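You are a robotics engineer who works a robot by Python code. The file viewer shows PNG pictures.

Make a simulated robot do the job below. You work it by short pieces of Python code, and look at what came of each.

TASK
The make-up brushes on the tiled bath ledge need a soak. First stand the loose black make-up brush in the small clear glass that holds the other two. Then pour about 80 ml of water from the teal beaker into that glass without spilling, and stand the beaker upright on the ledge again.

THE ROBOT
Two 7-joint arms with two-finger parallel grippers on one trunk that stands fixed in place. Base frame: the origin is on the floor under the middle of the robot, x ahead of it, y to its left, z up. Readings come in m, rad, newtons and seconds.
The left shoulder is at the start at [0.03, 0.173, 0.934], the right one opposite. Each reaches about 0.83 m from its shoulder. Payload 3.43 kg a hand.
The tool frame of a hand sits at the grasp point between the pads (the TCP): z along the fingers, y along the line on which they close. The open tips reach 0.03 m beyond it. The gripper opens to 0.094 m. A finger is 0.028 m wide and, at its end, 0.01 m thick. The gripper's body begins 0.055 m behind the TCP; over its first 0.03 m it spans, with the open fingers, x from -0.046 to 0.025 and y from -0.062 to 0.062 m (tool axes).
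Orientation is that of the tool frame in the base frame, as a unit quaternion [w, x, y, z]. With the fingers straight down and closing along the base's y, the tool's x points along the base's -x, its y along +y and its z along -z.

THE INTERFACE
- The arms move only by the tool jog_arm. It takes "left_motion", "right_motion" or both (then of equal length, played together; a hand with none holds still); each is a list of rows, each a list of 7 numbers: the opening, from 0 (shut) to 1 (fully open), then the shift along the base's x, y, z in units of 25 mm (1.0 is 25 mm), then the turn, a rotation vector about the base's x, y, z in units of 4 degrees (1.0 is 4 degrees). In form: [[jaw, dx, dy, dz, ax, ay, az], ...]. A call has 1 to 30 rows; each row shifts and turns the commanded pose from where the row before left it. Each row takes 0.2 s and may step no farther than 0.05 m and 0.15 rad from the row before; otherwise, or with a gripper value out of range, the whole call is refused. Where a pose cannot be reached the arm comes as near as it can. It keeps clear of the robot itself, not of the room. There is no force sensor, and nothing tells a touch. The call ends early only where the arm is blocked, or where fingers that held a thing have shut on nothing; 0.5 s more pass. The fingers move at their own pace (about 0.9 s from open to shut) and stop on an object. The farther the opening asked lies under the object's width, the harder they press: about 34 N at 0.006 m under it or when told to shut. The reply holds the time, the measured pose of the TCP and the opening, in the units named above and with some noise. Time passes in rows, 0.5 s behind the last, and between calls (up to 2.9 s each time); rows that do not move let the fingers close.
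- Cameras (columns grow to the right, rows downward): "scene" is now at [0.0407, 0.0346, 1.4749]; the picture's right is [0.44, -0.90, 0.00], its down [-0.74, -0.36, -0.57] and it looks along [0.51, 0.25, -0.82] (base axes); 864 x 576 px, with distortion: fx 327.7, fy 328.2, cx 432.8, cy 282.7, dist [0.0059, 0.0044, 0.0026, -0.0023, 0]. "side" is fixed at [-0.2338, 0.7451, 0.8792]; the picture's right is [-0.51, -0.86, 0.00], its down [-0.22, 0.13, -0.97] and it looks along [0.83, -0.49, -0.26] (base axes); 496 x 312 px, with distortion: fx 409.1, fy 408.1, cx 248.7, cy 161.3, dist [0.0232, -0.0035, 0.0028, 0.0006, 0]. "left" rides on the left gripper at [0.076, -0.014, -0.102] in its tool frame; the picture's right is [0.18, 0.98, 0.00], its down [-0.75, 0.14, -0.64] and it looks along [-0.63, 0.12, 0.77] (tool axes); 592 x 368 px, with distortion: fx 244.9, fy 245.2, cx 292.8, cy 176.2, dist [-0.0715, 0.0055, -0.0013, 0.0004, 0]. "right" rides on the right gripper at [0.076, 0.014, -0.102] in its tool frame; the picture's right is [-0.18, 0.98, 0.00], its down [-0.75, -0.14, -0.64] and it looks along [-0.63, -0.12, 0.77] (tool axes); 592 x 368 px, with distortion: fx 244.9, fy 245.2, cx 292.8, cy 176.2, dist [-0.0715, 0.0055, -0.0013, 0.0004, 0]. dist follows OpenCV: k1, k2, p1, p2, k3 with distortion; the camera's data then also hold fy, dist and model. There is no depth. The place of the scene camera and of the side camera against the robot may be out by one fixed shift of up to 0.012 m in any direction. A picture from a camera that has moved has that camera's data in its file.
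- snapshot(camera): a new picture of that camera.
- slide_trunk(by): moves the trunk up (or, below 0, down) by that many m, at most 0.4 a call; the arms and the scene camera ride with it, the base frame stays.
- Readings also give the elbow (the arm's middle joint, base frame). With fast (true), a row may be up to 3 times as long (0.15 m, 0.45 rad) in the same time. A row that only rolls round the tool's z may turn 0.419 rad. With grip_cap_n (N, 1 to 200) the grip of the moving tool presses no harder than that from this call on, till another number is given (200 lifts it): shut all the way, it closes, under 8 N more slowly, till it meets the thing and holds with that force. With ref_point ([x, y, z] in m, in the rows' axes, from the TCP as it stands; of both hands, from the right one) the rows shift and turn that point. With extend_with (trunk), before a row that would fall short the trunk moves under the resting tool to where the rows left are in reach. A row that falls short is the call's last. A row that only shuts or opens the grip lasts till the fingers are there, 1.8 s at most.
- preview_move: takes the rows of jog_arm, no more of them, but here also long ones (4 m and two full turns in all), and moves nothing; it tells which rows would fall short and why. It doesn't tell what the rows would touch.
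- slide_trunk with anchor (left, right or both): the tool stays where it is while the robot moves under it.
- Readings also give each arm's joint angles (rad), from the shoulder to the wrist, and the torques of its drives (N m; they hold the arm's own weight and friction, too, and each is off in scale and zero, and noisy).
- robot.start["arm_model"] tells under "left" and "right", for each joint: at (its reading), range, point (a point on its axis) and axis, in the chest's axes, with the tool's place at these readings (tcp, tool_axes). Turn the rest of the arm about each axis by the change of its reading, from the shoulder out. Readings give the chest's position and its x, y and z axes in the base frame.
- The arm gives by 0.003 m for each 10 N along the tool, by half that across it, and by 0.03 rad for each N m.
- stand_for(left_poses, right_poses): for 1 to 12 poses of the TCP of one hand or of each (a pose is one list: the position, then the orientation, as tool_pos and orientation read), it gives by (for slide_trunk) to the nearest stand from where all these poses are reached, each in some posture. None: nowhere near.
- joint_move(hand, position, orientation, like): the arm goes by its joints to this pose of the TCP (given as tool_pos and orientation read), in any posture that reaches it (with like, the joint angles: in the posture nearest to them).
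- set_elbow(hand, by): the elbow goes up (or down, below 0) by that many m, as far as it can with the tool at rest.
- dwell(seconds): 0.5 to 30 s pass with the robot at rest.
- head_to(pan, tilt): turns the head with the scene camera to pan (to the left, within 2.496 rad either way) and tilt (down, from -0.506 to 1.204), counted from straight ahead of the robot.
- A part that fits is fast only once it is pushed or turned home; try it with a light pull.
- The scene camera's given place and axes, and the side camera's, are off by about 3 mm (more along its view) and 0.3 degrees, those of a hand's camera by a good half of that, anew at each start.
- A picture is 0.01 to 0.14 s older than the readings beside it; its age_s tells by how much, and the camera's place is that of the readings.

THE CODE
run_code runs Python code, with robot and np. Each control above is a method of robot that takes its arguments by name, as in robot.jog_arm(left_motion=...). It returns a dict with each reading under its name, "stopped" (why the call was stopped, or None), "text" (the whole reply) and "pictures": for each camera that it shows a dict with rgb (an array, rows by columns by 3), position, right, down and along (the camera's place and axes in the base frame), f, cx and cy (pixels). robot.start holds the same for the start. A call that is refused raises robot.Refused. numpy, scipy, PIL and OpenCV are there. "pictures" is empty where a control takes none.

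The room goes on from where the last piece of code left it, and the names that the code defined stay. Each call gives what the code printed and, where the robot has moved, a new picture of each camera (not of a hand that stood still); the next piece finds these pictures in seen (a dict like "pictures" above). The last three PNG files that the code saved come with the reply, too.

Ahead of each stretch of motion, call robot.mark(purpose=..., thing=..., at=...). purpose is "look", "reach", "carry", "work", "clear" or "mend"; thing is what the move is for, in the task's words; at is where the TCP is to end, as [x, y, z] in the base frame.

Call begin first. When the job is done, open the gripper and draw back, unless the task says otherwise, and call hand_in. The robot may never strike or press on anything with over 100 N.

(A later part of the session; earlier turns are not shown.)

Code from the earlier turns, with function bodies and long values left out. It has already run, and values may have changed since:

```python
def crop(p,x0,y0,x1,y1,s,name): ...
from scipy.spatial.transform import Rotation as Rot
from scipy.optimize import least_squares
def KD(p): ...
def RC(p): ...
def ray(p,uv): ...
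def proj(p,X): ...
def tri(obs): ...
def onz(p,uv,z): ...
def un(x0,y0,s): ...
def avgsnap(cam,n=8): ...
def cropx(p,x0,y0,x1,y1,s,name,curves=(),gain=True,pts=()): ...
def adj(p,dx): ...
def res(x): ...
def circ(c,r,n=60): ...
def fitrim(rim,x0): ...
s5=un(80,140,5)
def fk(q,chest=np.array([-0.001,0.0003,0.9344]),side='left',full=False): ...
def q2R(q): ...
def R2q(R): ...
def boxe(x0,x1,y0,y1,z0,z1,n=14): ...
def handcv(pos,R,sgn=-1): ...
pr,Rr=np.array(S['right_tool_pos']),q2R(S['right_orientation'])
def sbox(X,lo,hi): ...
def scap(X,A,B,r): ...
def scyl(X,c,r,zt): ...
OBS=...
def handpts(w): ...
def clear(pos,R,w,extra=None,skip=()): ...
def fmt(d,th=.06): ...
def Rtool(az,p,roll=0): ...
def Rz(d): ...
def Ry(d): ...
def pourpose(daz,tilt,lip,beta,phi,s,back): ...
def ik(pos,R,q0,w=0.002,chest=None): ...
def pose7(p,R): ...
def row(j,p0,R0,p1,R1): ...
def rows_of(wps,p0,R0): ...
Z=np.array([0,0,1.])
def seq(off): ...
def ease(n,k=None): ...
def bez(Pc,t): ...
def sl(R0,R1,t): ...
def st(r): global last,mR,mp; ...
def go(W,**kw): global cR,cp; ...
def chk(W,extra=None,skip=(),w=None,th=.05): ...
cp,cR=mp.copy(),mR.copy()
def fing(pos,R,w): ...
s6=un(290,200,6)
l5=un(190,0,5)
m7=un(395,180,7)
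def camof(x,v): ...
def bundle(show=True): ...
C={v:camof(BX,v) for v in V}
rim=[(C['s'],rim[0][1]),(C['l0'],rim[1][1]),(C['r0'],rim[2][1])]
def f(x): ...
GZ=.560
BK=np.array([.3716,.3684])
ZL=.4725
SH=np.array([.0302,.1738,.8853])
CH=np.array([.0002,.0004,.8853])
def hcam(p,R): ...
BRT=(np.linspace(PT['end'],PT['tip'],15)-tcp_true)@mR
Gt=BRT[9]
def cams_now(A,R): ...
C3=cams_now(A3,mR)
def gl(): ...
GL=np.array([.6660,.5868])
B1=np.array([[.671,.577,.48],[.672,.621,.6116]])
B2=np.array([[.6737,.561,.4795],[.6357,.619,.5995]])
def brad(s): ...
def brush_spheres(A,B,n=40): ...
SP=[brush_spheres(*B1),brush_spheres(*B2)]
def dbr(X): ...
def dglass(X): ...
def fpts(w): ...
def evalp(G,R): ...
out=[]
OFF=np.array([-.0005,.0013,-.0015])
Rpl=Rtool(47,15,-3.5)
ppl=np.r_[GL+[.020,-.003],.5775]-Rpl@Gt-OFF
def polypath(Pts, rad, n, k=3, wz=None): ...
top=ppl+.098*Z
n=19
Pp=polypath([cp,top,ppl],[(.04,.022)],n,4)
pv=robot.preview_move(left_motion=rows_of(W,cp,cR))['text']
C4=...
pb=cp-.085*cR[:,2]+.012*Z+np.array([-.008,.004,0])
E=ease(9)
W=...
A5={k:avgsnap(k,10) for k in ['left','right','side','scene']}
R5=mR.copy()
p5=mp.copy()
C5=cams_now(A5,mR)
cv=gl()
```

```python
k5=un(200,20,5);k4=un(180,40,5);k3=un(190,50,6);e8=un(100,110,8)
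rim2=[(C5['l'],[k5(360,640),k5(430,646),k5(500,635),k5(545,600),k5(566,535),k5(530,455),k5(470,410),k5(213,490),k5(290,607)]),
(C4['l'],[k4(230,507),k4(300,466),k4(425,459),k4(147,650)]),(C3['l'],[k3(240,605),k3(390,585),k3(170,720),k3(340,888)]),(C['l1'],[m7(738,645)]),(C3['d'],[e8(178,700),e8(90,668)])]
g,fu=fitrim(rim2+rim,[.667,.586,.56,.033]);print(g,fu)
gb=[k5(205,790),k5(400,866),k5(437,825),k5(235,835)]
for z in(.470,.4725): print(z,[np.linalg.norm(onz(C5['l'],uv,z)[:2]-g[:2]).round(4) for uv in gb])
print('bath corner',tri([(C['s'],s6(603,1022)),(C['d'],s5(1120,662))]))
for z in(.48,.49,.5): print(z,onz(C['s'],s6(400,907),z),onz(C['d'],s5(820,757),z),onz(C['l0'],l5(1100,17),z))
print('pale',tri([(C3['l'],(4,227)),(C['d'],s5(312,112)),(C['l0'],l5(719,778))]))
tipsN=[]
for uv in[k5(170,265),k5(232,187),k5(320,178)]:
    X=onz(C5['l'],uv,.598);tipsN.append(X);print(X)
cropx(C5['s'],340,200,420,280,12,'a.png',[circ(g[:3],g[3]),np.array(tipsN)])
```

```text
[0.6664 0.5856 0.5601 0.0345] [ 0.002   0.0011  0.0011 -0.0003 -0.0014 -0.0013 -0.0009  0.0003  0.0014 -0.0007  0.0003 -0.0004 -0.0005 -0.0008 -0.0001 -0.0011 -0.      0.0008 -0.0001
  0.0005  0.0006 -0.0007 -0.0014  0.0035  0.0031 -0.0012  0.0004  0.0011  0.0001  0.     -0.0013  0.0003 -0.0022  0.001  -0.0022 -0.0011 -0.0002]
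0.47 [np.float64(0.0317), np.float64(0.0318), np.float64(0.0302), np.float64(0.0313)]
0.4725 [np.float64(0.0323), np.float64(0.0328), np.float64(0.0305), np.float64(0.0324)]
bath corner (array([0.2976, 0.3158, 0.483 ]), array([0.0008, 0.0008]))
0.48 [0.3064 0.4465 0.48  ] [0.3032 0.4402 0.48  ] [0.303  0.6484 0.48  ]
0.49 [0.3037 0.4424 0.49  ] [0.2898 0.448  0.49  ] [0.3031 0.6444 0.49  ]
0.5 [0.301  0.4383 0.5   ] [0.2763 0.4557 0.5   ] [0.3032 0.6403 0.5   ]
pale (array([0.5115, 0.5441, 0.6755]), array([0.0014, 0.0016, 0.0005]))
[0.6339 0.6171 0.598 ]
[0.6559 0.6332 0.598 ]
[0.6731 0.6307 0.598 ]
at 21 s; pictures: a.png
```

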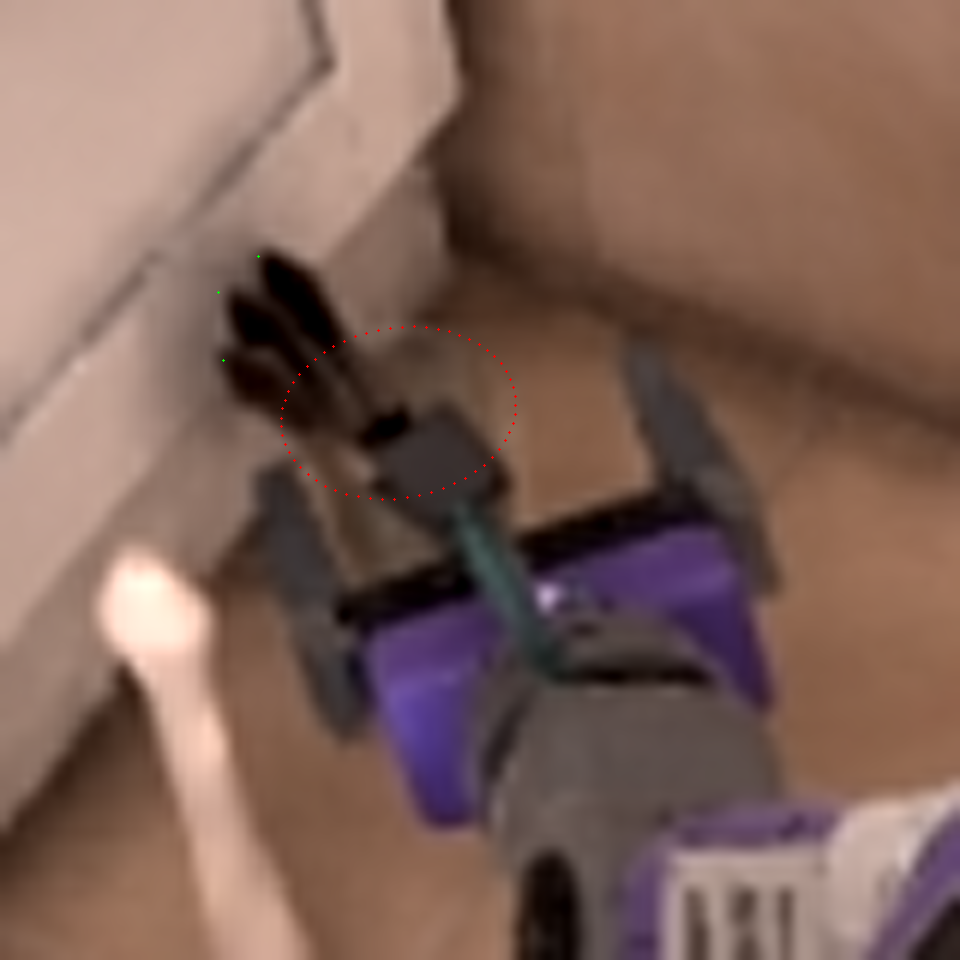

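```python
GL=np.array([.6660,.5855]);GZ=.560
BE=np.array([.675,.562,.479]);SP=[brush_spheres(BE,t) for t in([.636,.616,.599],[.654,.626,.601],[.673,.628,.601])]
def gl(): return [circ([*GL,GZ],.0345),circ([*GL,ZL],.031)]
HB=.109;RT=.0393;RB=.0319
BP=np.concatenate([circ([0,0,-h],RT-(RT-RB)*h/HB,48) for h in np.linspace(0,HB,23)])
def handpts(w):
    h=w/2
    L=[boxe(-.025,.025,-.049,.049,-.11,-.055,9),boxe(-.04,-.02,-.02,.02,-.08,-.055,5),boxe(-.05,-.025,-.02,.02,-.125,-.075,5)]
    for s in(1,-1):
        L+=[boxe(-.014,.014,s*h,s*(h+.01),0,.03,5),boxe(-.014,.014,s*h,s*(h+.015),-.065,.009,8)]
    for z,r in[(-.12,.037),(-.135,.043),(-.155,.043),(-.18,.05),(-.205,.054),(-.23,.05)]: L.append(circ([0,0,z],r,20))
    L.append(boxe(.066,.1,-.031,.003,-.128,-.094,3));L.append(boxe(.035,.075,-.02,.003,-.15,-.115,3))
    return np.concatenate(L)
CAMR=R5.T@RC(C5['l']).T;CAMP=R5.T@(C5['l']['position']-p5);print(CAMP)
def vcam(pos,R):
    q=dict(C5['l']);M=R@CAMR;q.update(position=pos+R@CAMP,right=M[:,0],down=M[:,1],along=M[:,2]);return q
out=[]
for beta in(0,5):
  for s in(.05,.055):
    for phi in(30,35,40,45,50):
      for daz in(95,100,105,110,115,120):
        d=Rz(daz)[:,0]; worst={};wr=0
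        for tilt,h in[(55,.022),(65,.017),(75,.013),(83,.012)]:
            lip=np.r_[GL,GZ+h]-.015*d
            pos,R,ob,Rb=pourpose(daz,tilt,lip,beta,phi,s,.010)
            cl=clear(pos,R,.072,skip=('beaker',)); X=BP@Rb.T+ob
            cl['bwall']=OBS['wall'](X).min();cl['bglass']=dglass(X).min();cl['bbr']=dbr(X).min()
            for k,v in cl.items(): worst[k]=min(worst.get(k,9),float(v))
            wr=max(wr,np.linalg.norm(pos-.205*R[:,2]-SH))
            if tilt==75: uv=proj(vcam(pos,R),[lip,[*GL,.51]]).round().tolist()
        out.append((round(float(min(worst['pale'],worst['bwall'],worst['wall'],worst['glass']+.025,(.628-wr)*2)),3),beta,s,phi,daz,round(float(wr),3),fmt(worst),uv))
out.sort(key=lambda x:-x[0])
for be in(0,5):
    for x in [x for x in out if x[1]==be][:8]: print(x)
```

```text
[ 0.0771 -0.0156 -0.1021]
(0.041, 0, 0.055, 50, 100, 0.606, {'cab': 0.049, 'handle': 0.046, 'pale': 0.043, 'glass': 0.016, 'br': 0.049, 'bglass': 0.009, 'bbr': 0.029}, [[267.0, 26.0], [211.0, 6.0]])
(0.037, 0, 0.05, 50, 100, 0.607, {'cab': 0.044, 'handle': 0.043, 'pale': 0.042, 'glass': 0.012, 'br': 0.047, 'bglass': 0.009, 'bbr': 0.029}, [[266.0, 36.0], [211.0, 14.0]])
(0.036, 0, 0.055, 50, 105, 0.61, {'wall': 0.054, 'cab': 0.055, 'handle': 0.052, 'pale': 0.045, 'glass': 0.016, 'br': 0.05, 'bglass': 0.009, 'bbr': 0.03}, [[267.0, 26.0], [211.0, 6.0]])
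(0.035, 0, 0.055, 50, 95, 0.603, {'cab': 0.043, 'handle': 0.042, 'pale': 0.035, 'glass': 0.016, 'br': 0.048, 'bglass': 0.009, 'bbr': 0.028}, [[267.0, 26.0], [211.0, 6.0]])
(0.034, 0, 0.05, 50, 105, 0.611, {'wall': 0.055, 'cab': 0.05, 'handle': 0.048, 'pale': 0.045, 'glass': 0.012, 'br': 0.047, 'bglass': 0.009, 'bbr': 0.03}, [[266.0, 36.0], [211.0, 14.0]])
(0.033, 0, 0.05, 45, 105, 0.601, {'wall': 0.056, 'cab': 0.051, 'handle': 0.055, 'pale': 0.033, 'glass': 0.009, 'br': 0.045, 'bglass': 0.009, 'bbr': 0.03}, [[260.0, 36.0], [198.0, 13.0]])
(0.033, 0, 0.05, 50, 95, 0.605, {'cab': 0.038, 'handle': 0.038, 'pale': 0.033, 'glass': 0.012, 'br': 0.046, 'bglass': 0.009, 'bbr': 0.028}, [[266.0, 36.0], [211.0, 14.0]])
(0.033, 0, 0.055, 45, 105, 0.6, {'wall': 0.055, 'cab': 0.056, 'handle': 0.058, 'pale': 0.033, 'glass': 0.013, 'br': 0.048, 'bglass': 0.009, 'bbr': 0.03}, [[261.0, 25.0], [198.0, 5.0]])
(0.035, 5, 0.05, 45, 110, 0.61, {'wall': 0.049, 'cab': 0.047, 'handle': 0.055, 'pale': 0.035, 'glass': 0.01, 'br': 0.046, 'bwall': 0.052, 'bglass': 0.009, 'bbr': 0.029}, [[260.0, 33.0], [196.0, 3.0]])
(0.035, 5, 0.055, 45, 110, 0.611, {'wall': 0.048, 'cab': 0.051, 'handle': 0.059, 'pale': 0.035, 'glass': 0.014, 'br': 0.048, 'bwall': 0.052, 'bglass': 0.009, 'bbr': 0.029}, [[261.0, 22.0], [195.0, -6.0]])
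(0.034, 5, 0.05, 45, 105, 0.606, {'wall': 0.056, 'cab': 0.04, 'handle': 0.051, 'pale': 0.034, 'glass': 0.01, 'br': 0.045, 'bglass': 0.009, 'bbr': 0.03}, [[260.0, 33.0], [196.0, 3.0]])
(0.034, 5, 0.055, 45, 100, 0.603, {'cab': 0.039, 'handle': 0.05, 'pale': 0.034, 'glass': 0.014, 'br': 0.047, 'bglass': 0.009, 'bbr': 0.029}, [[261.0, 22.0], [195.0, -6.0]])
(0.034, 5, 0.055, 45, 105, 0.605, {'wall': 0.055, 'cab': 0.045, 'handle': 0.054, 'pale': 0.034, 'glass': 0.014, 'br': 0.048, 'bglass': 0.009, 'bbr': 0.03}, [[261.0, 22.0], [195.0, -6.0]])
(0.032, 5, 0.05, 45, 100, 0.605, {'cab': 0.034, 'handle': 0.048, 'pale': 0.032, 'glass': 0.01, 'br': 0.044, 'bglass': 0.009, 'bbr': 0.029}, [[260.0, 33.0], [196.0, 3.0]])
(0.032, 5, 0.055, 50, 95, 0.611, {'cab': 0.033, 'handle': 0.04, 'pale': 0.032, 'glass': 0.016, 'br': 0.049, 'bglass': 0.009, 'bbr': 0.028}, [[267.0, 22.0], [209.0, -6.0]])
(0.031, 5, 0.055, 50, 100, 0.612, {'cab': 0.039, 'handle': 0.043, 'pale': 0.04, 'glass': 0.016, 'br': 0.049, 'bglass': 0.009, 'bbr': 0.029}, [[267.0, 22.0], [209.0, -6.0]])
at 21 s; pictures: none, as the robot has not moved
```

```python
AZG=66
Rg=Rtool(AZG,0);dg=Rg[:,2];pg=np.r_[BK,.533]-.011*dg
R2=Rtool(AZG,13);p2=np.r_[BK,.628]-.045*dg
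n=17;E=ease(n)
W=[(1,bez([cp,np.array([.565,.42,.645]),np.array([.44,.335,.665]),p2],t),sl(cR,R2,t)) for t in E]
chk(W,th=.08)
print([round(clear(p_,R_,.094)['pale'],3) for j,p_,R_ in W]);print([round(clear(p_,R_,.094)['beaker'],3) for j,p_,R_ in W])
W2=[(1,bez([p2,np.r_[BK,.545]-.05*dg,pg],t),sl(R2,Rg,t)) for t in ease(10)]
chk(W+W2,th=.08)
print(robot.preview_move(left_motion=rows_of(W+W2,cp,cR))['text'])
q=np.array(last['left_joint angles'])
for j,p_,R_ in (W+W2):
    q,e=ik(p_,R_,q);print(q.round(2),fk(q,CH,full=True)[2][3].round(2),round(e,4))
print(proj(vcam(p2,R2),[np.r_[BK,.5143]+.032*dg,np.r_[BK,.581]+.039*dg,np.r_[BK,.581]-.039*dg]))
```

```text
{'cab': (0.069, 0), 'pale': (0.014, 0), 'glass': (0.062, 0), 'beaker': (0.033, 16), 'br': (0.068, 0)} wrist 0.523 max step 0.03202853366675456 0.02990852472374039
[0.014, 0.016, 0.02, 0.022, 0.026, 0.032, 0.049, 0.075, 0.104, 0.133, 0.159, 0.182, 0.194, 0.202, 0.207, 0.211, 0.212]
[0.062, 0.062, 0.064, 0.067, 0.072, 0.068, 0.064, 0.057, 0.052, 0.051, 0.049, 0.046, 0.043, 0.039, 0.035, 0.034, 0.033]
{'ledge': (0.021, 26), 'bath': (0.019, 26), 'cab': (0.069, 0), 'pale': (0.014, 0), 'tubes': (0.072, 26), 'glass': (0.062, 0), 'beaker': (0.007, 22), 'br': (0.068, 0)} wrist 0.523 max step 0.03202853366675456 0.035056865976987595
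every row is in reach
[-0.07  1.51 -1.06  1.38 -2.47  0.62  0.45] [0.35 0.18 0.88] 0.0
[-0.1   1.51 -1.06  1.41 -2.45  0.63  0.45] [0.35 0.17 0.89] 0.0
[-0.14  1.51 -1.05  1.47 -2.42  0.64  0.44] [0.35 0.16 0.89] 0.0
[-0.19  1.5  -1.05  1.53 -2.38  0.65  0.43] [0.35 0.15 0.9 ] 0.0
[-0.26  1.5  -1.05  1.62 -2.33  0.67  0.42] [0.35 0.13 0.91] 0.0
[-0.33  1.5  -1.04  1.71 -2.27  0.69  0.41] [0.35 0.11 0.92] 0.0
[-0.4   1.49 -1.02  1.81 -2.21  0.72  0.41] [0.34 0.08 0.93] 0.0
[-0.48  1.49 -1.    1.91 -2.15  0.74  0.41] [0.33 0.06 0.93] 0.0
[-0.54  1.49 -0.97  2.   -2.08  0.77  0.41] [0.32 0.04 0.94] 0.0
[-0.6   1.5  -0.93  2.08 -2.01  0.8   0.42] [0.31 0.02 0.94] 0.0
[-0.65  1.5  -0.89  2.15 -1.95  0.82  0.43] [0.3  0.01 0.94] 0.0
[-0.68  1.52 -0.85  2.2  -1.89  0.84  0.45] [0.3  0.   0.94] 0.0
[-0.7   1.53 -0.82  2.24 -1.85  0.86  0.47] [ 0.29 -0.01  0.94] 0.0
[-0.71  1.55 -0.79  2.26 -1.81  0.87  0.49] [ 0.29 -0.01  0.93] 0.0
[-0.71  1.56 -0.76  2.28 -1.79  0.88  0.5 ] [ 0.29 -0.01  0.93] 0.0
[-0.71  1.57 -0.75  2.28 -1.77  0.89  0.51] [ 0.29 -0.02  0.93] 0.0
[-0.71  1.57 -0.75  2.29 -1.77  0.89  0.52] [ 0.29 -0.02  0.93] 0.0
[-0.71  1.59 -0.74  2.27 -1.76  0.89  0.52] [ 0.29 -0.02  0.92] 0.0
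[-0.69  1.63 -0.73  2.24 -1.73  0.91  0.52] [ 0.29 -0.02  0.91] 0.0
[-0.67  1.69 -0.71  2.18 -1.69  0.93  0.51] [ 0.29 -0.02  0.89] 0.0
[-0.64  1.75 -0.69  2.11 -1.64  0.97  0.49] [ 0.29 -0.01  0.86] 0.0
[-0.61  1.81 -0.69  2.04 -1.6   1.    0.48] [ 0.29 -0.01  0.84] 0.0
[-0.58  1.87 -0.7   1.97 -1.56  1.03  0.46] [ 0.29 -0.    0.82] 0.0
[-0.54  1.91 -0.71  1.91 -1.54  1.05  0.44] [0.29 0.   0.81] 0.0
[-0.52  1.94 -0.73  1.87 -1.53  1.07  0.43] [0.29 0.01 0.8 ] 0.0
[-0.5   1.95 -0.74  1.84 -1.52  1.08  0.42] [0.3  0.01 0.79] 0.0
[-0.5   1.96 -0.74  1.83 -1.52  1.08  0.42] [0.3  0.01 0.79] 0.0
[[278.5818 175.64  ]
 [289.1191 124.9979]
 [283.2821 200.6605]]
at 21 s; pictures: scene, side
```

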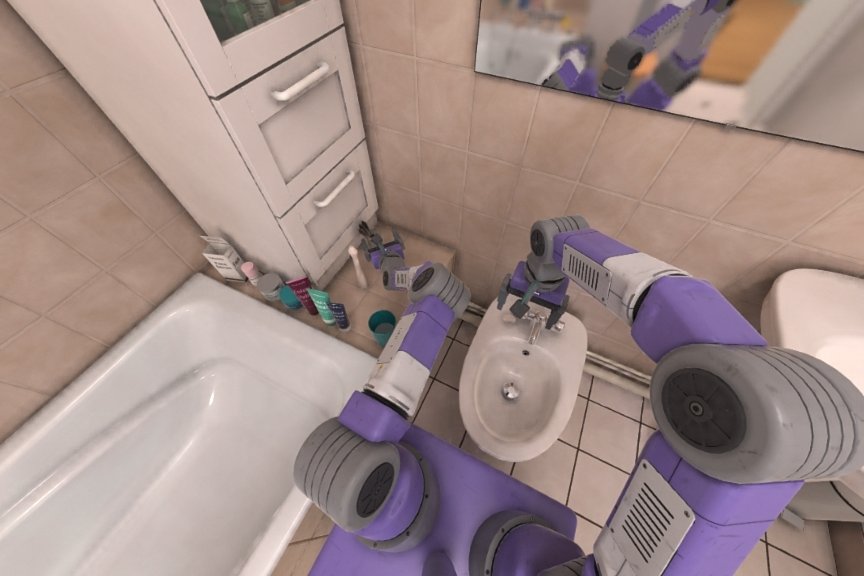

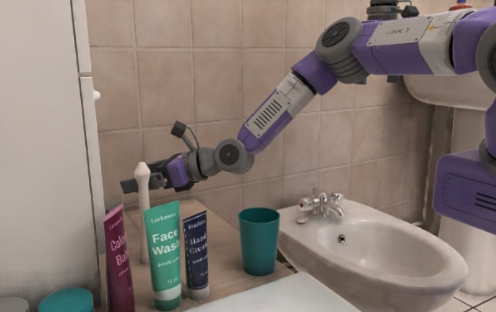

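```python
pr=np.array(last['right_tool_pos']);Hr=handpts(.094)*[1,-1,1];XR=Hr@Rr.T+pr
psr=fk(last['right_joint angles'],CH,'right',True)[2]
def selfc(q):
    ps=fk(q,CH,full=True)[2]
    return min(scap(XR,ps[1],ps[3],.06).min(),scap(XR,ps[3],ps[3]+1e-4,.075).min(),scap(XR,ps[3],ps[5],.05).min())
def sim(W,q=None):
    q=np.array(last['left_joint angles']) if q is None else q;Q=[]
    for j,p_,R_ in W: q,e=ik(p_,R_,q);Q.append(q)
    return np.array(Q)
def mk(AZG,azm,pm):
    Rg=Rtool(AZG,0);dg=Rg[:,2];pg=np.r_[BK,.534]-.011*dg
    R2=Rtool(azm,pm);p2=np.r_[BK,.628]-.04*Rz(azm)[:,0]
    W=[(1,bez([cp,np.array([.575,.42,.645]),np.array([.44,.35,.665]),p2],t),sl(cR,R2,t**2)) for t in ease(17)]
    W2=[(1,bez([p2,np.r_[BK,.555]-.04*dg,pg],t),sl(R2,Rg,t)) for t in ease(10)]
    return W,W2
for A_,azm,pm in[(55,55,12),(50,50,12),(45,45,12),(45,35,12),(40,40,12),(35,35,12),(50,35,12)]:
    W,W2=mk(A_,azm,pm);Q=sim(W+W2);print(A_,azm,round(min(selfc(q) for q in Q),3),Q[16].round(2),Q[-1].round(2),fk(Q[16],CH,full=True)[2][3],robot.preview_move(left_motion=rows_of(W+W2,cp,cR))['text']);chk(W+W2)
```

```text
55 55 -0.068 [-0.61  1.59 -0.72  2.39 -2.06  1.14  0.74] [-0.42  1.95 -0.71  1.92 -1.79  1.26  0.63] [0.3072 0.0068 0.9101] every row is in reach
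{'ledge': (0.016, 26), 'bath': (0.01, 26), 'pale': (0.014, 0), 'beaker': (0.007, 21)} wrist 0.523 max step 0.031980993150212154 0.032360183978757784
50 50 -0.067 [-0.57  1.62 -0.73  2.43 -2.16  1.25  0.82] [-0.38  1.96 -0.71  1.95 -1.89  1.35  0.7 ] [0.3132 0.0159 0.8992] every row is in reach
{'ledge': (0.015, 26), 'bath': (0.005, 26), 'pale': (0.014, 0), 'beaker': (0.007, 21)} wrist 0.523 max step 0.032067176682956486 0.0323601839787578
45 45 -0.067 [-0.52  1.64 -0.74  2.46 -2.26  1.37  0.88] [-0.33  1.96 -0.72  1.98 -1.99  1.45  0.75] [0.3196 0.0272 0.8865] every row is in reach
{'ledge': (0.014, 26), 'bath': (-0.001, 26), 'pale': (0.014, 0), 'beaker': (0.007, 21)} wrist 0.523 max step 0.03213501158336007 0.03236018397875779
45 35 -0.063 [-0.4   1.7  -0.79  2.5  -2.43  1.63  0.96] [-0.24  1.89 -0.67  1.98 -2.06  1.57  0.7 ] [0.3315 0.0568 0.8579] every row is in reach
{'ledge': (0.014, 26), 'bath': (-0.001, 26), 'pale': (0.014, 0), 'beaker': (0.006, 21)} wrist 0.523 max step 0.03221415151000637 0.04209191544942016
40 40 -0.068 [-0.46  1.67 -0.76  2.48 -2.35  1.5   0.93] [-0.27  1.97 -0.73  1.99 -2.08  1.56  0.79] [0.3258 0.0408 0.8725] every row is in reach
{'ledge': (0.014, 26), 'bath': (-0.001, 26), 'pale': (0.014, 0), 'beaker': (0.007, 21)} wrist 0.523 max step 0.03218409894187149 0.032360183978757784
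35 35 -0.063 [-0.4   1.7  -0.79  2.5  -2.43  1.63  0.96] [-0.21  1.96 -0.74  2.   -2.18  1.67  0.82] [0.3315 0.0568 0.8579] every row is in reach
{'ledge': (0.015, 26), 'bath': (-0.001, 26), 'pale': (0.014, 0), 'beaker': (0.007, 21)} wrist 0.523 max step 0.03221415151000637 0.032360183978757805
50 35 -0.063 [-0.4   1.7  -0.79  2.5  -2.43  1.63  0.96] [-0.24  1.86 -0.63  1.95 -1.99  1.52  0.63] [0.3315 0.0568 0.8579] every row is in reach
{'ledge': (0.015, 26), 'bath': (0.005, 26), 'pale': (0.014, 0), 'beaker': (0.005, 21)} wrist 0.523 max step 0.03221415151000637 0.05174369863444311
at 21 s; pictures: scene, side
```

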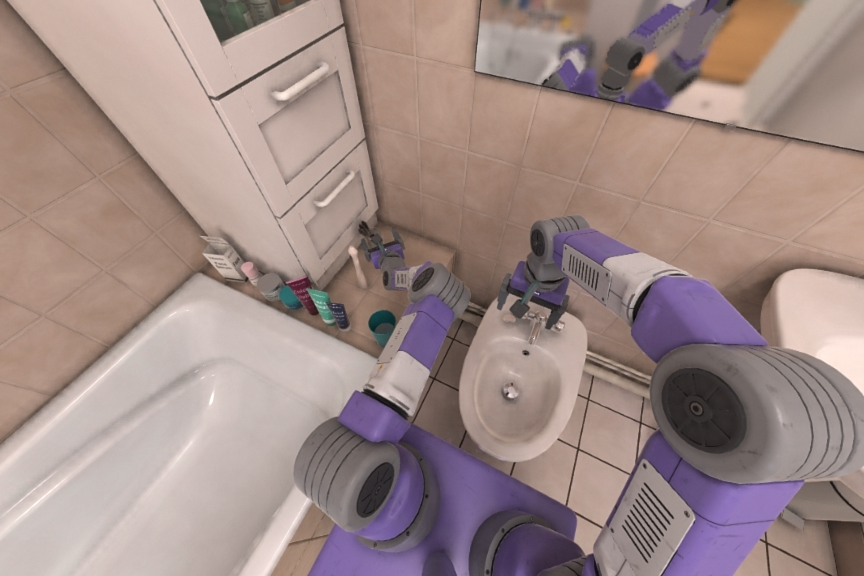

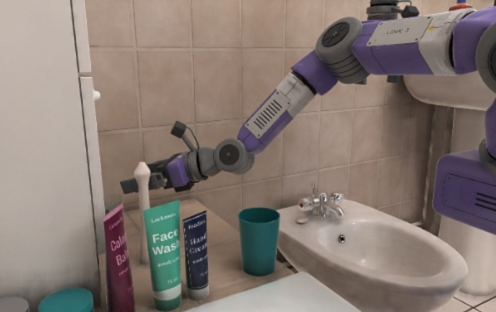

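```python
q=np.array(last['left_joint angles'])
for k in range(9):
    q0=q.copy();q0[2]+=.4;q,e=ik(cp,cR,q0,w=.001)
    print('start',q.round(2),fk(q,CH,full=True)[2][3])
    for A_,azm,pm in[(66,66,13),(58,55,12)]:
        W,W2=mk(A_,azm,pm);Q=sim((W+W2)[::2],q);print('    ',A_,azm,round(min(selfc(q_) for q_ in Q),3),Q[8].round(2),Q[-1].round(2),fk(Q[8],CH,full=True)[2][3])
```

```text
start [-0.    1.42 -0.91  1.37 -2.49  0.69  0.31] [0.3525 0.2078 0.9003]
     66 66 -0.066 [-0.53  1.43 -0.62  2.28 -1.84  1.12  0.45] [-0.34  1.83 -0.63  1.84 -1.66  1.28  0.41] [0.32   0.0437 0.9508]
     58 55 -0.07 [-0.48  1.49 -0.63  2.39 -2.08  1.3   0.65] [-0.29  1.84 -0.62  1.9  -1.84  1.4   0.53] [0.3274 0.0512 0.9287]
start [ 0.07  1.34 -0.75  1.37 -2.52  0.76  0.16] [0.3475 0.2349 0.9143]
     66 66 -0.031 [-0.37  1.33 -0.49  2.28 -1.89  1.3   0.39] [-0.21  1.75 -0.53  1.84 -1.77  1.45  0.39] [0.3352 0.0945 0.9624]
     58 55 -0.023 [-0.33  1.39 -0.52  2.39 -2.12  1.46  0.55] [-0.16  1.75 -0.53  1.9  -1.94  1.56  0.48] [0.3416 0.1025 0.9416]
start [ 0.17  1.27 -0.58  1.37 -2.56  0.83  0.02] [0.3394 0.264  0.9237]
     66 66 0.011 [-0.2   1.26 -0.35  2.28 -1.95  1.48  0.33] [-0.07  1.68 -0.42  1.84 -1.89  1.61  0.35] [0.3434 0.1485 0.9657]
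     58 55 0.02 [-0.15  1.31 -0.39  2.39 -2.18  1.63  0.44] [-0.01  1.68 -0.42  1.9  -2.06  1.72  0.41] [0.3482 0.1582 0.9473]
start [ 0.27  1.22 -0.39  1.37 -2.62  0.9  -0.12] [0.3286 0.2937 0.9279]
     66 66 0.05 [-0.02  1.21 -0.19  2.28 -2.03  1.66  0.25] [ 0.08  1.62 -0.3   1.84 -2.02  1.77  0.28] [0.3444 0.2031 0.9605]
     58 55 0.067 [ 0.03  1.25 -0.25  2.39 -2.26  1.78  0.32] [ 0.14  1.62 -0.3   1.9  -2.19  1.87  0.31] [0.3464 0.2149 0.9449]
start [ 0.39  1.18 -0.2   1.37 -2.68  0.96 -0.26] [0.3155 0.3225 0.9266]
     66 66 0.098 [ 0.18  1.19 -0.02  2.28 -2.12  1.83  0.15] [ 0.24  1.58 -0.16  1.84 -2.16  1.92  0.19] [0.3379 0.2561 0.9468]
     58 55 0.116 [ 0.22  1.22 -0.09  2.39 -2.36  1.93  0.18] [ 0.3   1.58 -0.18  1.9  -2.35  2.    0.2 ] [0.3363 0.2691 0.9347]
start [ 0.51  1.17 -0.01  1.37 -2.74  1.01 -0.39] [0.3007 0.3495 0.9199]
     66 66 0.126 [ 0.38  1.21  0.15  2.28 -2.23  1.99  0.04] [ 0.34  1.57 -0.08  1.84 -2.26  2.01  0.13] [0.3239 0.3056 0.925 ]
     58 55 0.118 [ 0.34  1.21 -0.    2.39 -2.43  2.01  0.09] [ 0.31  1.58 -0.17  1.9  -2.35  2.01  0.19] [0.3268 0.2989 0.9254]
start [ 0.64  1.18  0.19  1.37 -2.81  1.05 -0.52] [0.2846 0.3737 0.9083]
     66 66 0.126 [ 0.39  1.21  0.17  2.28 -2.24  2.01  0.02] [ 0.34  1.57 -0.08  1.84 -2.26  2.01  0.13] [0.3224 0.3096 0.9228]
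     58 55 0.118 [ 0.34  1.21 -0.    2.39 -2.43  2.01  0.09] [ 0.31  1.58 -0.17  1.9  -2.35  2.01  0.19] [0.3268 0.2989 0.9254]
start [ 0.71  1.2   0.31  1.37 -2.86  1.08 -0.61] [0.274  0.3874 0.8984]
     66 66 0.126 [ 0.39  1.21  0.17  2.28 -2.24  2.01  0.02] [ 0.34  1.57 -0.08  1.84 -2.26  2.01  0.13] [0.3224 0.3096 0.9228]
     58 55 0.118 [ 0.34  1.21 -0.    2.39 -2.43  2.01  0.09] [ 0.31  1.58 -0.17  1.9  -2.35  2.01  0.19] [0.3268 0.2989 0.9254]
start [ 0.71  1.2   0.31  1.37 -2.86  1.08 -0.61] [0.274  0.3874 0.8984]
     66 66 0.126 [ 0.39  1.21  0.17  2.28 -2.24  2.01  0.02] [ 0.34  1.57 -0.08  1.84 -2.26  2.01  0.13] [0.3224 0.3096 0.9228]
     58 55 0.118 [ 0.34  1.21 -0.    2.39 -2.43  2.01  0.09] [ 0.31  1.58 -0.17  1.9  -2.35  2.01  0.19] [0.3268 0.2989 0.9254]
at 21 s; pictures: none, as the robot has not moved
```

```python
def vol(tilt,rt=.037,rb=.0298,H=.104,head=0):
    z=(np.arange(400)+.5)/400*H;r=rb+(rt-rb)*z/H;th=np.radians(tilt)
    x0=rt-((H-z)*np.cos(th)+head)/np.sin(th)
    u=np.clip(x0/r,-1,1);return float((r**2*(np.arccos(u)-u*np.sqrt(1-u*u))).mean()*H*1e6)
def v0(depth,rt=.037,rb=.0298,H=.104):
    h=H-depth;r=rb+(rt-rb)*h/H;return np.pi*h*(rb*rb+rb*r+r*r)/3*1e6
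print(v0(.0667),[(t,round(vol(t),1)) for t in range(54,86,2)])
DAZ=101;PHI=50;SS=.047;BACK=.011
d=Rz(DAZ)[:,0]
def lipat(t): return np.r_[GL,GZ+np.interp(t,[0,30,45,55,65,80],[.06,.042,.028,.021,.016,.014])]-np.interp(t,[0,15,30,45,55,80],[.17,.11,.06,.025,.014,.014])*d-np.interp(t,[0,15,30,45],[.09,.04,.01,0])*np.array([1,0,0])
WP=[(0,)+pourpose(DAZ,t,lipat(t),0,PHI,SS,BACK)[:2] for t in range(0,83,5)]
W,W2=mk(61,58,12)
WC=[(0,bez([W2[-1][1],W2[-1][1]+.06*Z,WP[0][1]],t),W2[-1][2]) for t in np.linspace(0,1,6)[1:-1]]
for q in([-.059,1.515,-1.056,1.368,-2.473,.618,.452],[.27,1.22,-.39,1.37,-2.62,.9,-.12]):
    Q=sim((W+W2)[::2]+WC+WP,np.array(q))
    print(np.c_[Q,[selfc(x) for x in Q]][13:].round(2))
chk(WC+WP,w=.072,skip=('beaker',))
```

```text
113.33967688957553 [(54, 174.9), (56, 162.2), (58, 148.5), (60, 134.2), (62, 119.9), (64, 105.9), (66, 92.3), (68, 79.2), (70, 66.7), (72, 54.8), (74, 43.8), (76, 33.5), (78, 24.1), (80, 15.8), (82, 8.7), (84, 3.1)]
[[-0.43  1.92 -0.7   1.88 -1.68  1.21  0.52  0.04]
 [-0.45  1.87 -0.72  1.93 -1.7   1.19  0.51  0.04]
 [-0.46  1.81 -0.76  1.9  -1.72  1.15  0.43  0.03]
 [-0.43  1.76 -0.8   1.77 -1.72  1.11  0.29  0.02]
 [-0.35  1.74 -0.83  1.52 -1.68  1.07  0.05  0.01]
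 [-0.16  1.78 -0.82  1.04 -1.61  1.07 -0.32  0.01]
 [-0.12  1.74 -0.81  1.   -1.62  0.98 -0.31  0.01]
 [-0.08  1.7  -0.8   0.96 -1.62  0.9  -0.32  0.02]
 [-0.03  1.67 -0.78  0.9  -1.62  0.82 -0.34  0.04]
 [ 0.    1.63 -0.76  0.89 -1.62  0.74 -0.34  0.05]
 [ 0.04  1.59 -0.74  0.86 -1.61  0.66 -0.35  0.06]
 [ 0.09  1.55 -0.71  0.82 -1.58  0.58 -0.39  0.07]
 [ 0.12  1.51 -0.68  0.82 -1.57  0.5  -0.39  0.09]
 [ 0.15  1.47 -0.65  0.82 -1.55  0.43 -0.41  0.1 ]
 [ 0.2   1.44 -0.59  0.8  -1.5   0.36 -0.48  0.12]
 [ 0.24  1.39 -0.53  0.81 -1.46  0.31 -0.54  0.13]
 [ 0.29  1.35 -0.44  0.81 -1.4   0.27 -0.65  0.15]
 [ 0.35  1.31 -0.31  0.81 -1.32  0.25 -0.79  0.17]
 [ 0.43  1.27 -0.15  0.81 -1.24  0.26 -0.97  0.19]
 [ 0.52  1.25  0.03  0.79 -1.15  0.29 -1.16  0.21]
 [ 0.6   1.25  0.21  0.76 -1.07  0.33 -1.34  0.22]
 [ 0.67  1.27  0.37  0.72 -0.98  0.39 -1.51  0.22]]
[[ 0.12  1.62 -0.29  1.88 -2.13  1.84  0.3   0.07]
 [ 0.1   1.55 -0.29  1.93 -2.13  1.83  0.28  0.06]
 [ 0.07  1.5  -0.29  1.9  -2.14  1.77  0.2   0.06]
 [ 0.06  1.46 -0.29  1.77 -2.15  1.68  0.07  0.06]
 [ 0.06  1.49 -0.29  1.52 -2.16  1.56 -0.13  0.06]
 [ 0.1   1.62 -0.28  1.04 -2.13  1.38 -0.42  0.06]
 [ 0.13  1.59 -0.26  1.   -2.14  1.29 -0.42  0.07]
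 [ 0.16  1.56 -0.24  0.96 -2.14  1.19 -0.42  0.08]
 [ 0.2   1.54 -0.21  0.9  -2.13  1.09 -0.44  0.09]
 [ 0.23  1.51 -0.18  0.89 -2.12  1.   -0.44  0.1 ]
 [ 0.27  1.48 -0.15  0.86 -2.1   0.91 -0.46  0.12]
 [ 0.3   1.46 -0.12  0.82 -2.07  0.82 -0.49  0.13]
 [ 0.33  1.42 -0.09  0.82 -2.05  0.75 -0.49  0.14]
 [ 0.37  1.4  -0.06  0.82 -2.02  0.67 -0.51  0.15]
 [ 0.41  1.37 -0.02  0.8  -1.96  0.59 -0.56  0.17]
 [ 0.44  1.34  0.02  0.81 -1.91  0.53 -0.6   0.18]
 [ 0.48  1.31  0.06  0.81 -1.83  0.47 -0.67  0.19]
 [ 0.52  1.29  0.12  0.81 -1.73  0.43 -0.77  0.2 ]
 [ 0.57  1.28  0.21  0.81 -1.61  0.4  -0.91  0.21]
 [ 0.62  1.27  0.32  0.79 -1.49  0.4  -1.07  0.22]
 [ 0.68  1.28  0.46  0.76 -1.37  0.42 -1.25  0.23]
 [ 0.73  1.3   0.59  0.72 -1.26  0.46 -1.43  0.23]]
{'ledge': (0.036, 0), 'bath': (0.029, 0), 'cab': (0.048, 20), 'handle': (0.043, 20), 'pale': (0.044, 20), 'glass': (0.01, 15), 'br': (0.045, 15)} wrist 0.606 max step 0.2822953293321107 0.35733259382115945
at 21 s; pictures: none, as the robot has not moved
```

```python
W,W2=mk(61,58,12)
robot.mark(purpose='reach',thing='teal beaker',at=[float(v) for v in W2[-1][1]])
r=robot.set_elbow(hand='left',by=0.05);st(r);print(r['text'][-300:])
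print((mp-cp)*1000,np.degrees(Rot.from_matrix(mR@cR.T).as_rotvec()))
Q=sim(W+W2);print(min(selfc(q) for q in Q),Q[-1]);chk(W+W2)
print(robot.preview_move(left_motion=rows_of(W+W2,cp,cR))['text'])
```

```text
stopped None t 22.5 pos [0.6052 0.5107 0.6197] open 0.0934 q [0.243, 1.234, -0.454, 1.367, -2.602, 0.874, -0.079] chest [0.0002, 0.0002, 0.8851] elbow [0.3303, 0.2835, 0.925] tau [-8.85, -21.92, -1.56, -5.71, -0.34, 1.07, 0.12]
ight_joint torques: [-3.75, -13.82, 1.68, -6.31, 0.21, -0.02, 0.0]
right_elbow: [0.2049, -0.143, 1.1581]
trunk travel left (down, up): [-0.001, 0.409]
chest position: [0.0002, 0.0002, 0.8851]
chest axes: [[1.0, 0.0, -0.0001], [0.0, 1.0, 0.0002], [0.0001, -0.0002, 1.0]]
head pan, tilt: [0.456, 0.965]
[-0.8963  1.7329 -1.0016] [ 0.0985  0.1168 -0.096 ]
0.047036374807877465 [ 0.0772  1.6337 -0.3309  1.8793 -2.0888  1.7912  0.33  ]
{'ledge': (0.021, 26), 'bath': (0.014, 26), 'pale': (0.014, 0), 'beaker': (0.007, 24)} wrist 0.523 max step 0.031920683286591534 0.033352524987483353
every row is in reach
at 23 s; pictures: scene, side
```

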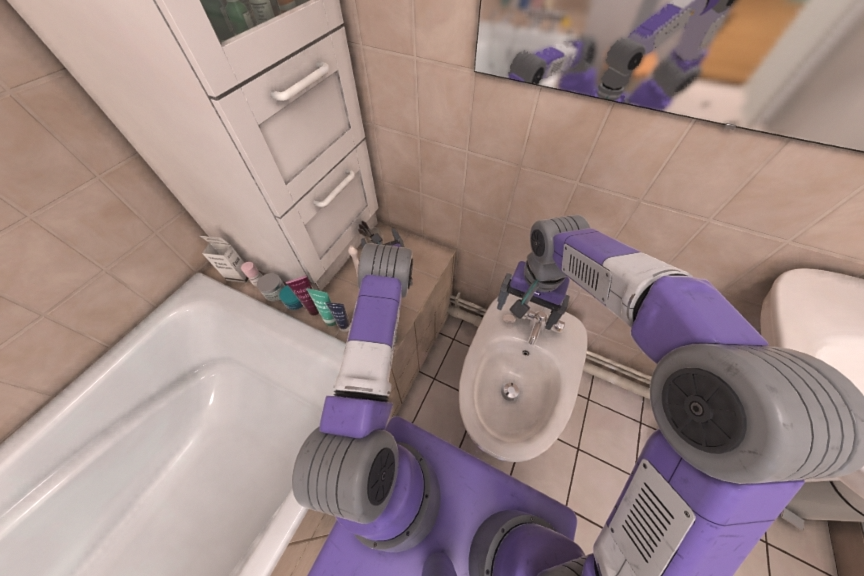

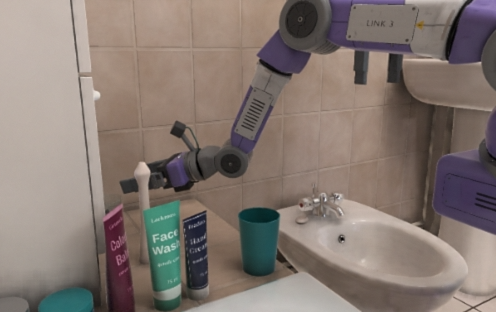

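```python
p2,R2=W[-1][1],W[-1][2]
W=[(1,bez([cp,np.array([.595,.42,.64]),np.array([.44,.345,.665]),p2],t),sl(cR,R2,t)) for t in ease(18)]
chk(W)
robot.mark(purpose='reach',thing='teal beaker',at=[float(v) for v in W2[-1][1]])
r=go(W)
A6={k:avgsnap(k,12) for k in ['left','right','side','scene']};R6=mR.copy();p6=mp.copy();C6=cams_now(A6,mR)
cv=[circ([*BK,.581],.0393),circ([*BK,.5143],.0322),circ([*BK,.472],.0319)]
cropx(C6['l'],210,100,370,230,7,'a.png',cv)
cropx(C6['d'],215,130,345,285,7,'b.png',cv+[fing(mp,mR,.0934)])
cropx(C6['r'],522,90,592,170,12,'c.png',gl())
```

```text
{'pale': (0.014, 0), 'beaker': (0.033, 17)} wrist 0.524 max step 0.03150944096866284 0.01688845636154473
stopped None t 26.6 pos [0.3499 0.3357 0.6267] open 0.0934 q [-0.044, 1.255, -0.284, 2.36, -2.175, 1.695, 0.347] chest [0.0002, 0.0004, 0.8856] elbow [0.3469, 0.1933, 0.9472] tau [-6.58, -14.05, -0.29, 1.1, 0.63, 1.28, 0.09]
err mm [-0.5032  1.2219 -1.3   ] deg [-0.3628  0.2341 -0.129 ]
at 27 s; pictures: scene, left, side, a.png, b.png, c.png
```

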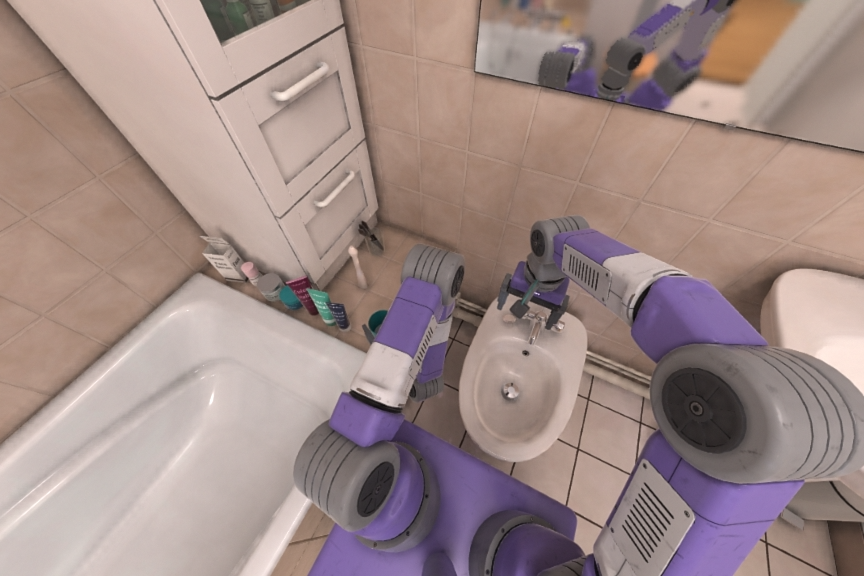

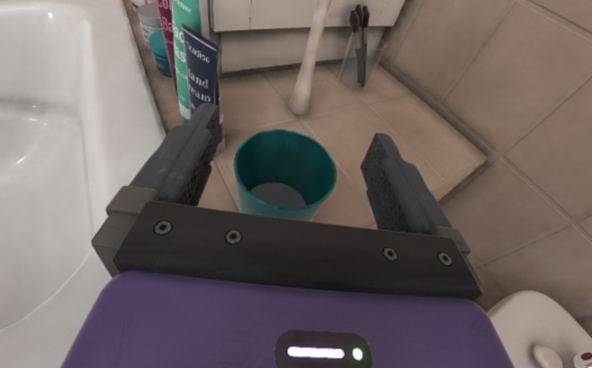

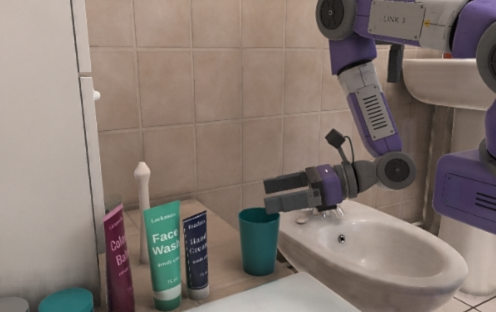

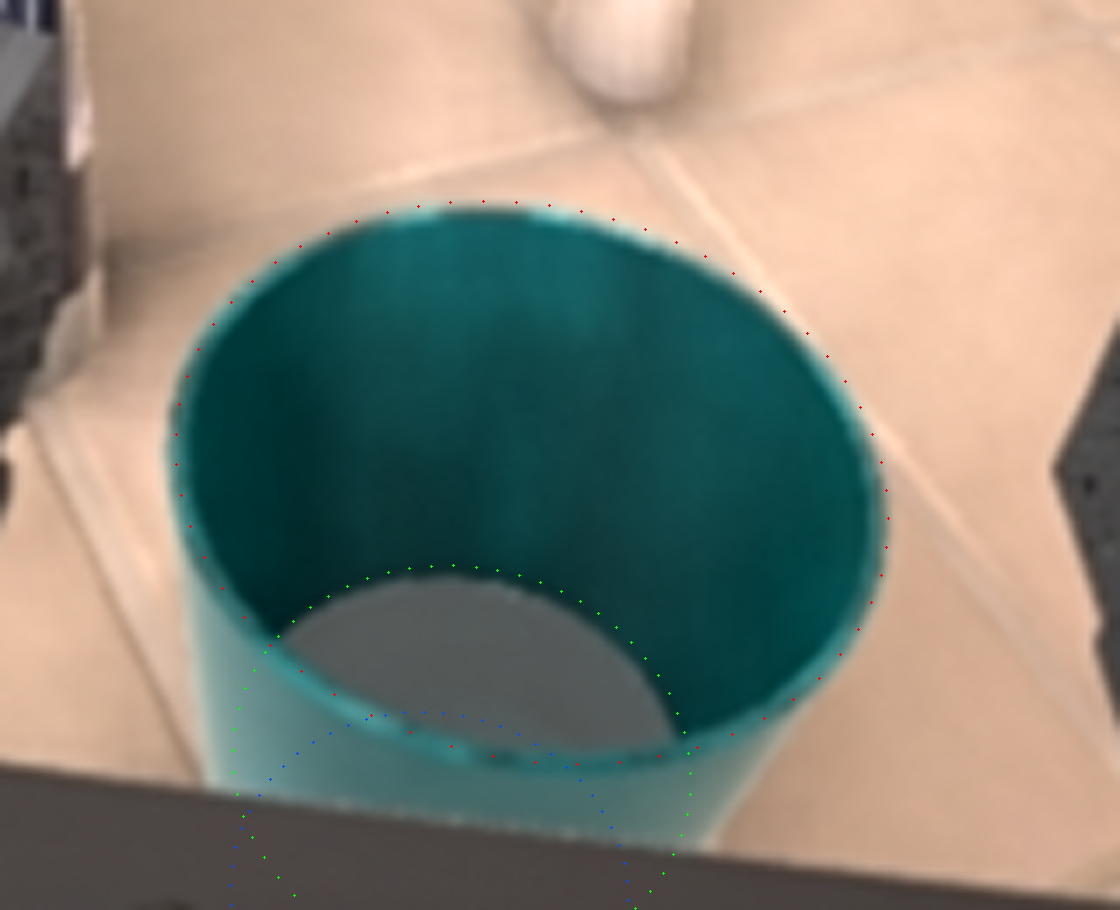

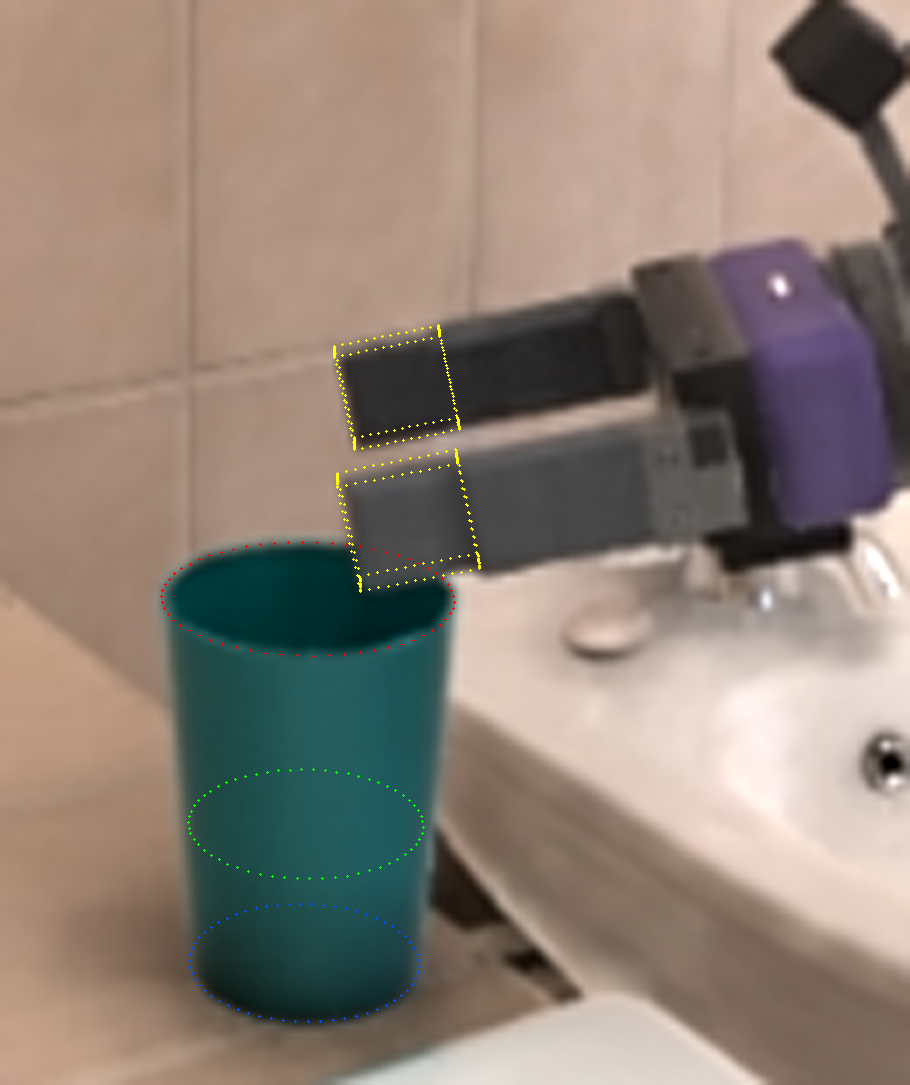

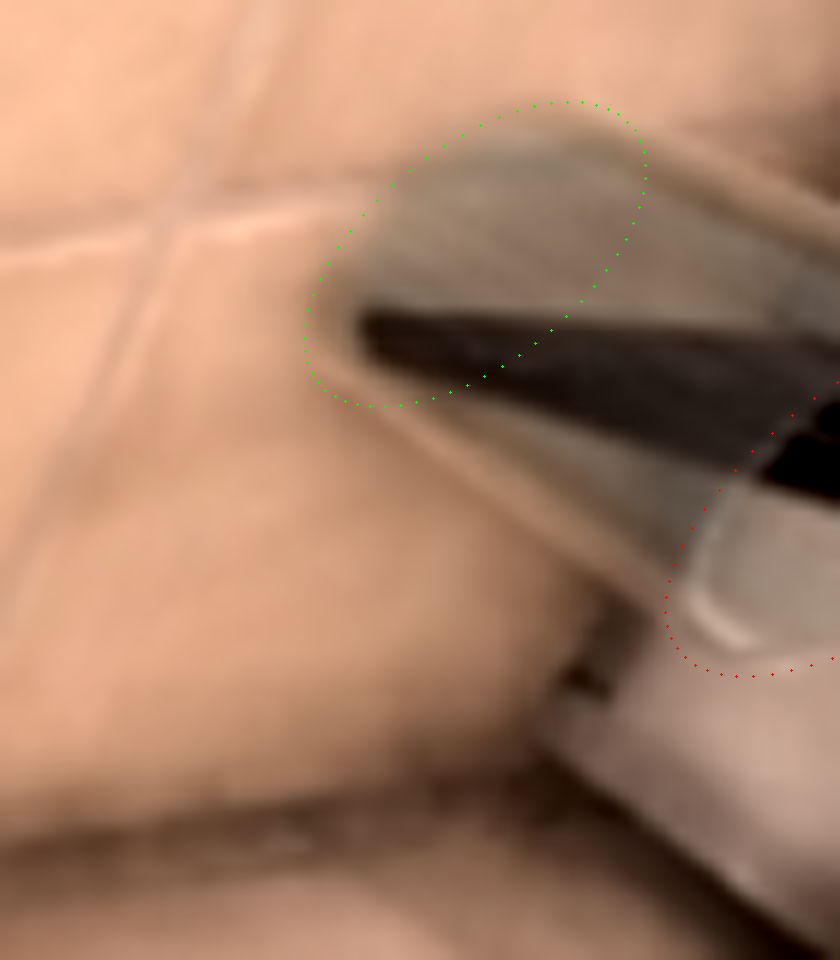

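```python
from scipy.ndimage import map_coordinates, gaussian_filter
def edges(p,Cv,chan,sign,rng=3.,cen=None):
    # strongest edge along the outward normal of a projected closed curve
    im=gaussian_filter(np.array(p['rgb'],float)@np.array(chan,float),.5);uv=proj(p,Cv)
    t=np.roll(uv,-1,0)-np.roll(uv,1,0);nn=np.c_[t[:,1],-t[:,0]];nn/=np.linalg.norm(nn,axis=1)[:,None]
    nn*=np.sign(((uv-uv.mean(0))*nn).sum(1))[:,None];s=np.linspace(-rng,rng,61);out=[];stg=[]
    for u,n_ in zip(uv,nn):
        v=map_coordinates(im,[u[1]+s*n_[1],u[0]+s*n_[0]],order=3,mode='nearest');gr=sign*np.gradient(v,s);i=gr.argmax();out.append(u+s[i]*n_);stg.append(gr[i])
    return np.array(out),np.array(stg)
ang=np.arange(60)*6
Ei,si_=edges(C6['l'],circ([*BK,.581],.0375),[0,.5,.5],1,2.5);mi=np.abs((ang-58+180)%360-180)<120
Eo,so_=edges(C6['l'],circ([*BK,.581],.0395),[1,0,0],1,2.5);mo=np.abs((ang-58+180)%360-180)<95
Ew,sw_=edges(C6['l'],circ([*BK,.5143],.0322),[1,1,1],-1,3);mw=np.abs((ang-52+180)%360-180)<55
Ew0,sw0=edges(C['l0'],circ([*BK,.5143],.0322),[1,1,1],-1,2);mw0=(Ew0[:,1]>2)&(Ew0[:,0]<254)
def f(x):
    dd=lambda p,l,z,rr,c_:[(np.linalg.norm(onz(p,uv,z)[:2]-c_)-rr)/0.001 for uv in l]
    return np.array(dd(C6['l'],Ei[mi],.581,x[2],x[:2])+dd(C6['l'],Eo[mo],.581,x[3],x[:2])+dd(C6['l'],Ew[mw],x[4],x[5],x[:2])+dd(C['l0'],Ew0[mw0],x[4],x[5],x[6:8]))
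o=least_squares(f,[*BK,.0375,.0395,.514,.032,*BK],loss='soft_l1',f_scale=.3,x_scale=.001);print(o.x,np.abs(o.fun).mean(),np.abs(o.fun).max())
BK=o.x[:2].copy()
Rg=Rtool(61,0);dg=Rg[:,2];pg=np.r_[BK,.534]-.011*dg-np.array([-.0005,.001,-.0012])
W2=[(1,bez([cp,np.r_[BK,.555]-.04*dg,pg],t),sl(cR,Rg,t)) for t in ease(11)]
chk(W2);print(robot.preview_move(left_motion=rows_of(W2,cp,cR))['text'])
```

```text
[0.3703 0.3673 0.0389 0.0394 0.5125 0.0327 0.3713 0.3685] 0.39059297651528335 1.7083992945757935
{'ledge': (0.023, 10), 'bath': (0.015, 10), 'beaker': (0.006, 5)} wrist 0.422 max step 0.014914149752288764 0.030720376458261235
every row is in reach
at 27 s; pictures: scene, side
```

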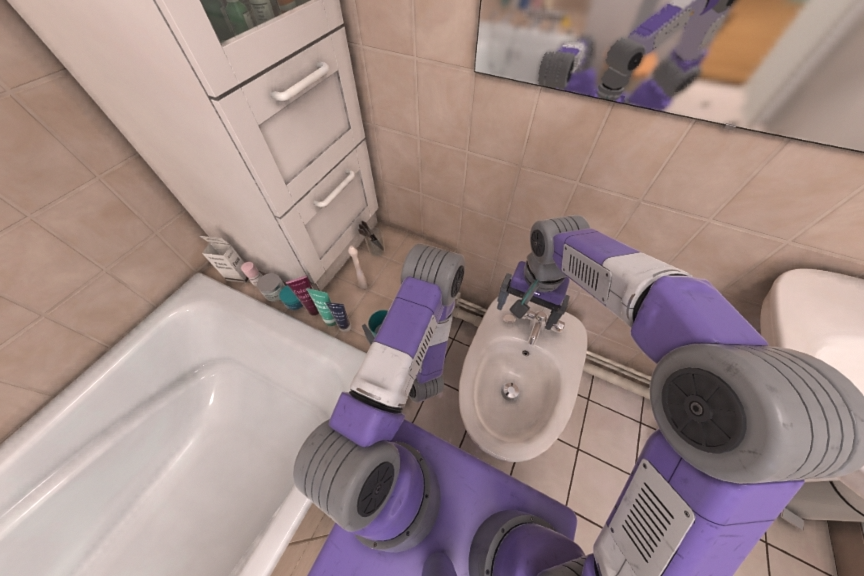

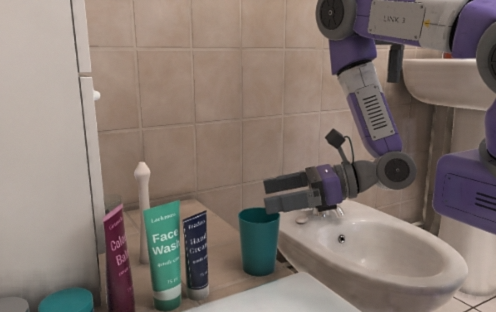

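```python
robot.mark(purpose='reach',thing='teal beaker',at=[float(v) for v in pg])
r=go(W2)
A7={k:avgsnap(k,10) for k in ['left','right','side','scene']};R7=mR.copy();p7=mp.copy();C7=cams_now(A7,mR)
cv=[circ([*BK,.581],.0397),circ([*BK,.472],.0319)]
cropx(C7['l'],200,20,400,230,5,'a.png',cv)
print(mR.T@(np.r_[BK,.581]-mp))
if r['stopped'] is None and np.linalg.norm(mp-cp)<.003:
    r=go([(0,cp,cR)],grip_cap_n=30)
    A8={k:avgsnap(k,10) for k in ['left','right','side','scene']};R8=mR.copy();p8=mp.copy();C8=cams_now(A8,mR)
    cropx(C8['l'],200,20,400,230,5,'b.png',cv)
    cropx(C8['d'],215,170,345,295,7,'c.png',cv)
```

```text
stopped None t 29.3 pos [0.365  0.357  0.5337] open 0.0934 q [-0.028, 1.67, -0.408, 1.887, -1.998, 1.686, 0.384] chest [0.0002, 0.0004, 0.8852] elbow [0.3487, 0.1571, 0.8215] tau [-7.47, -15.27, -1.44, 1.22, 0.45, 1.28, 0.12]
err mm [-0.5169  0.3459 -1.5   ] deg [-0.1234  0.2095  0.2187]
[ 0.0473 -0.0004  0.0114]
stopped None t 30.2 pos [0.3649 0.3569 0.5337] open 0.0729 q [-0.028, 1.67, -0.408, 1.887, -1.998, 1.686, 0.384] chest [0.0002, 0.0004, 0.8852] elbow [0.3487, 0.1571, 0.8215] tau [-6.45, -14.98, -1.54, 0.86, 0.66, 1.29, 0.11]
err mm [-0.6169  0.2459 -1.5   ] deg [-0.1645  0.2793  0.3994]
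at 31 s; pictures: scene, left, side, a.png, b.png, c.png
```

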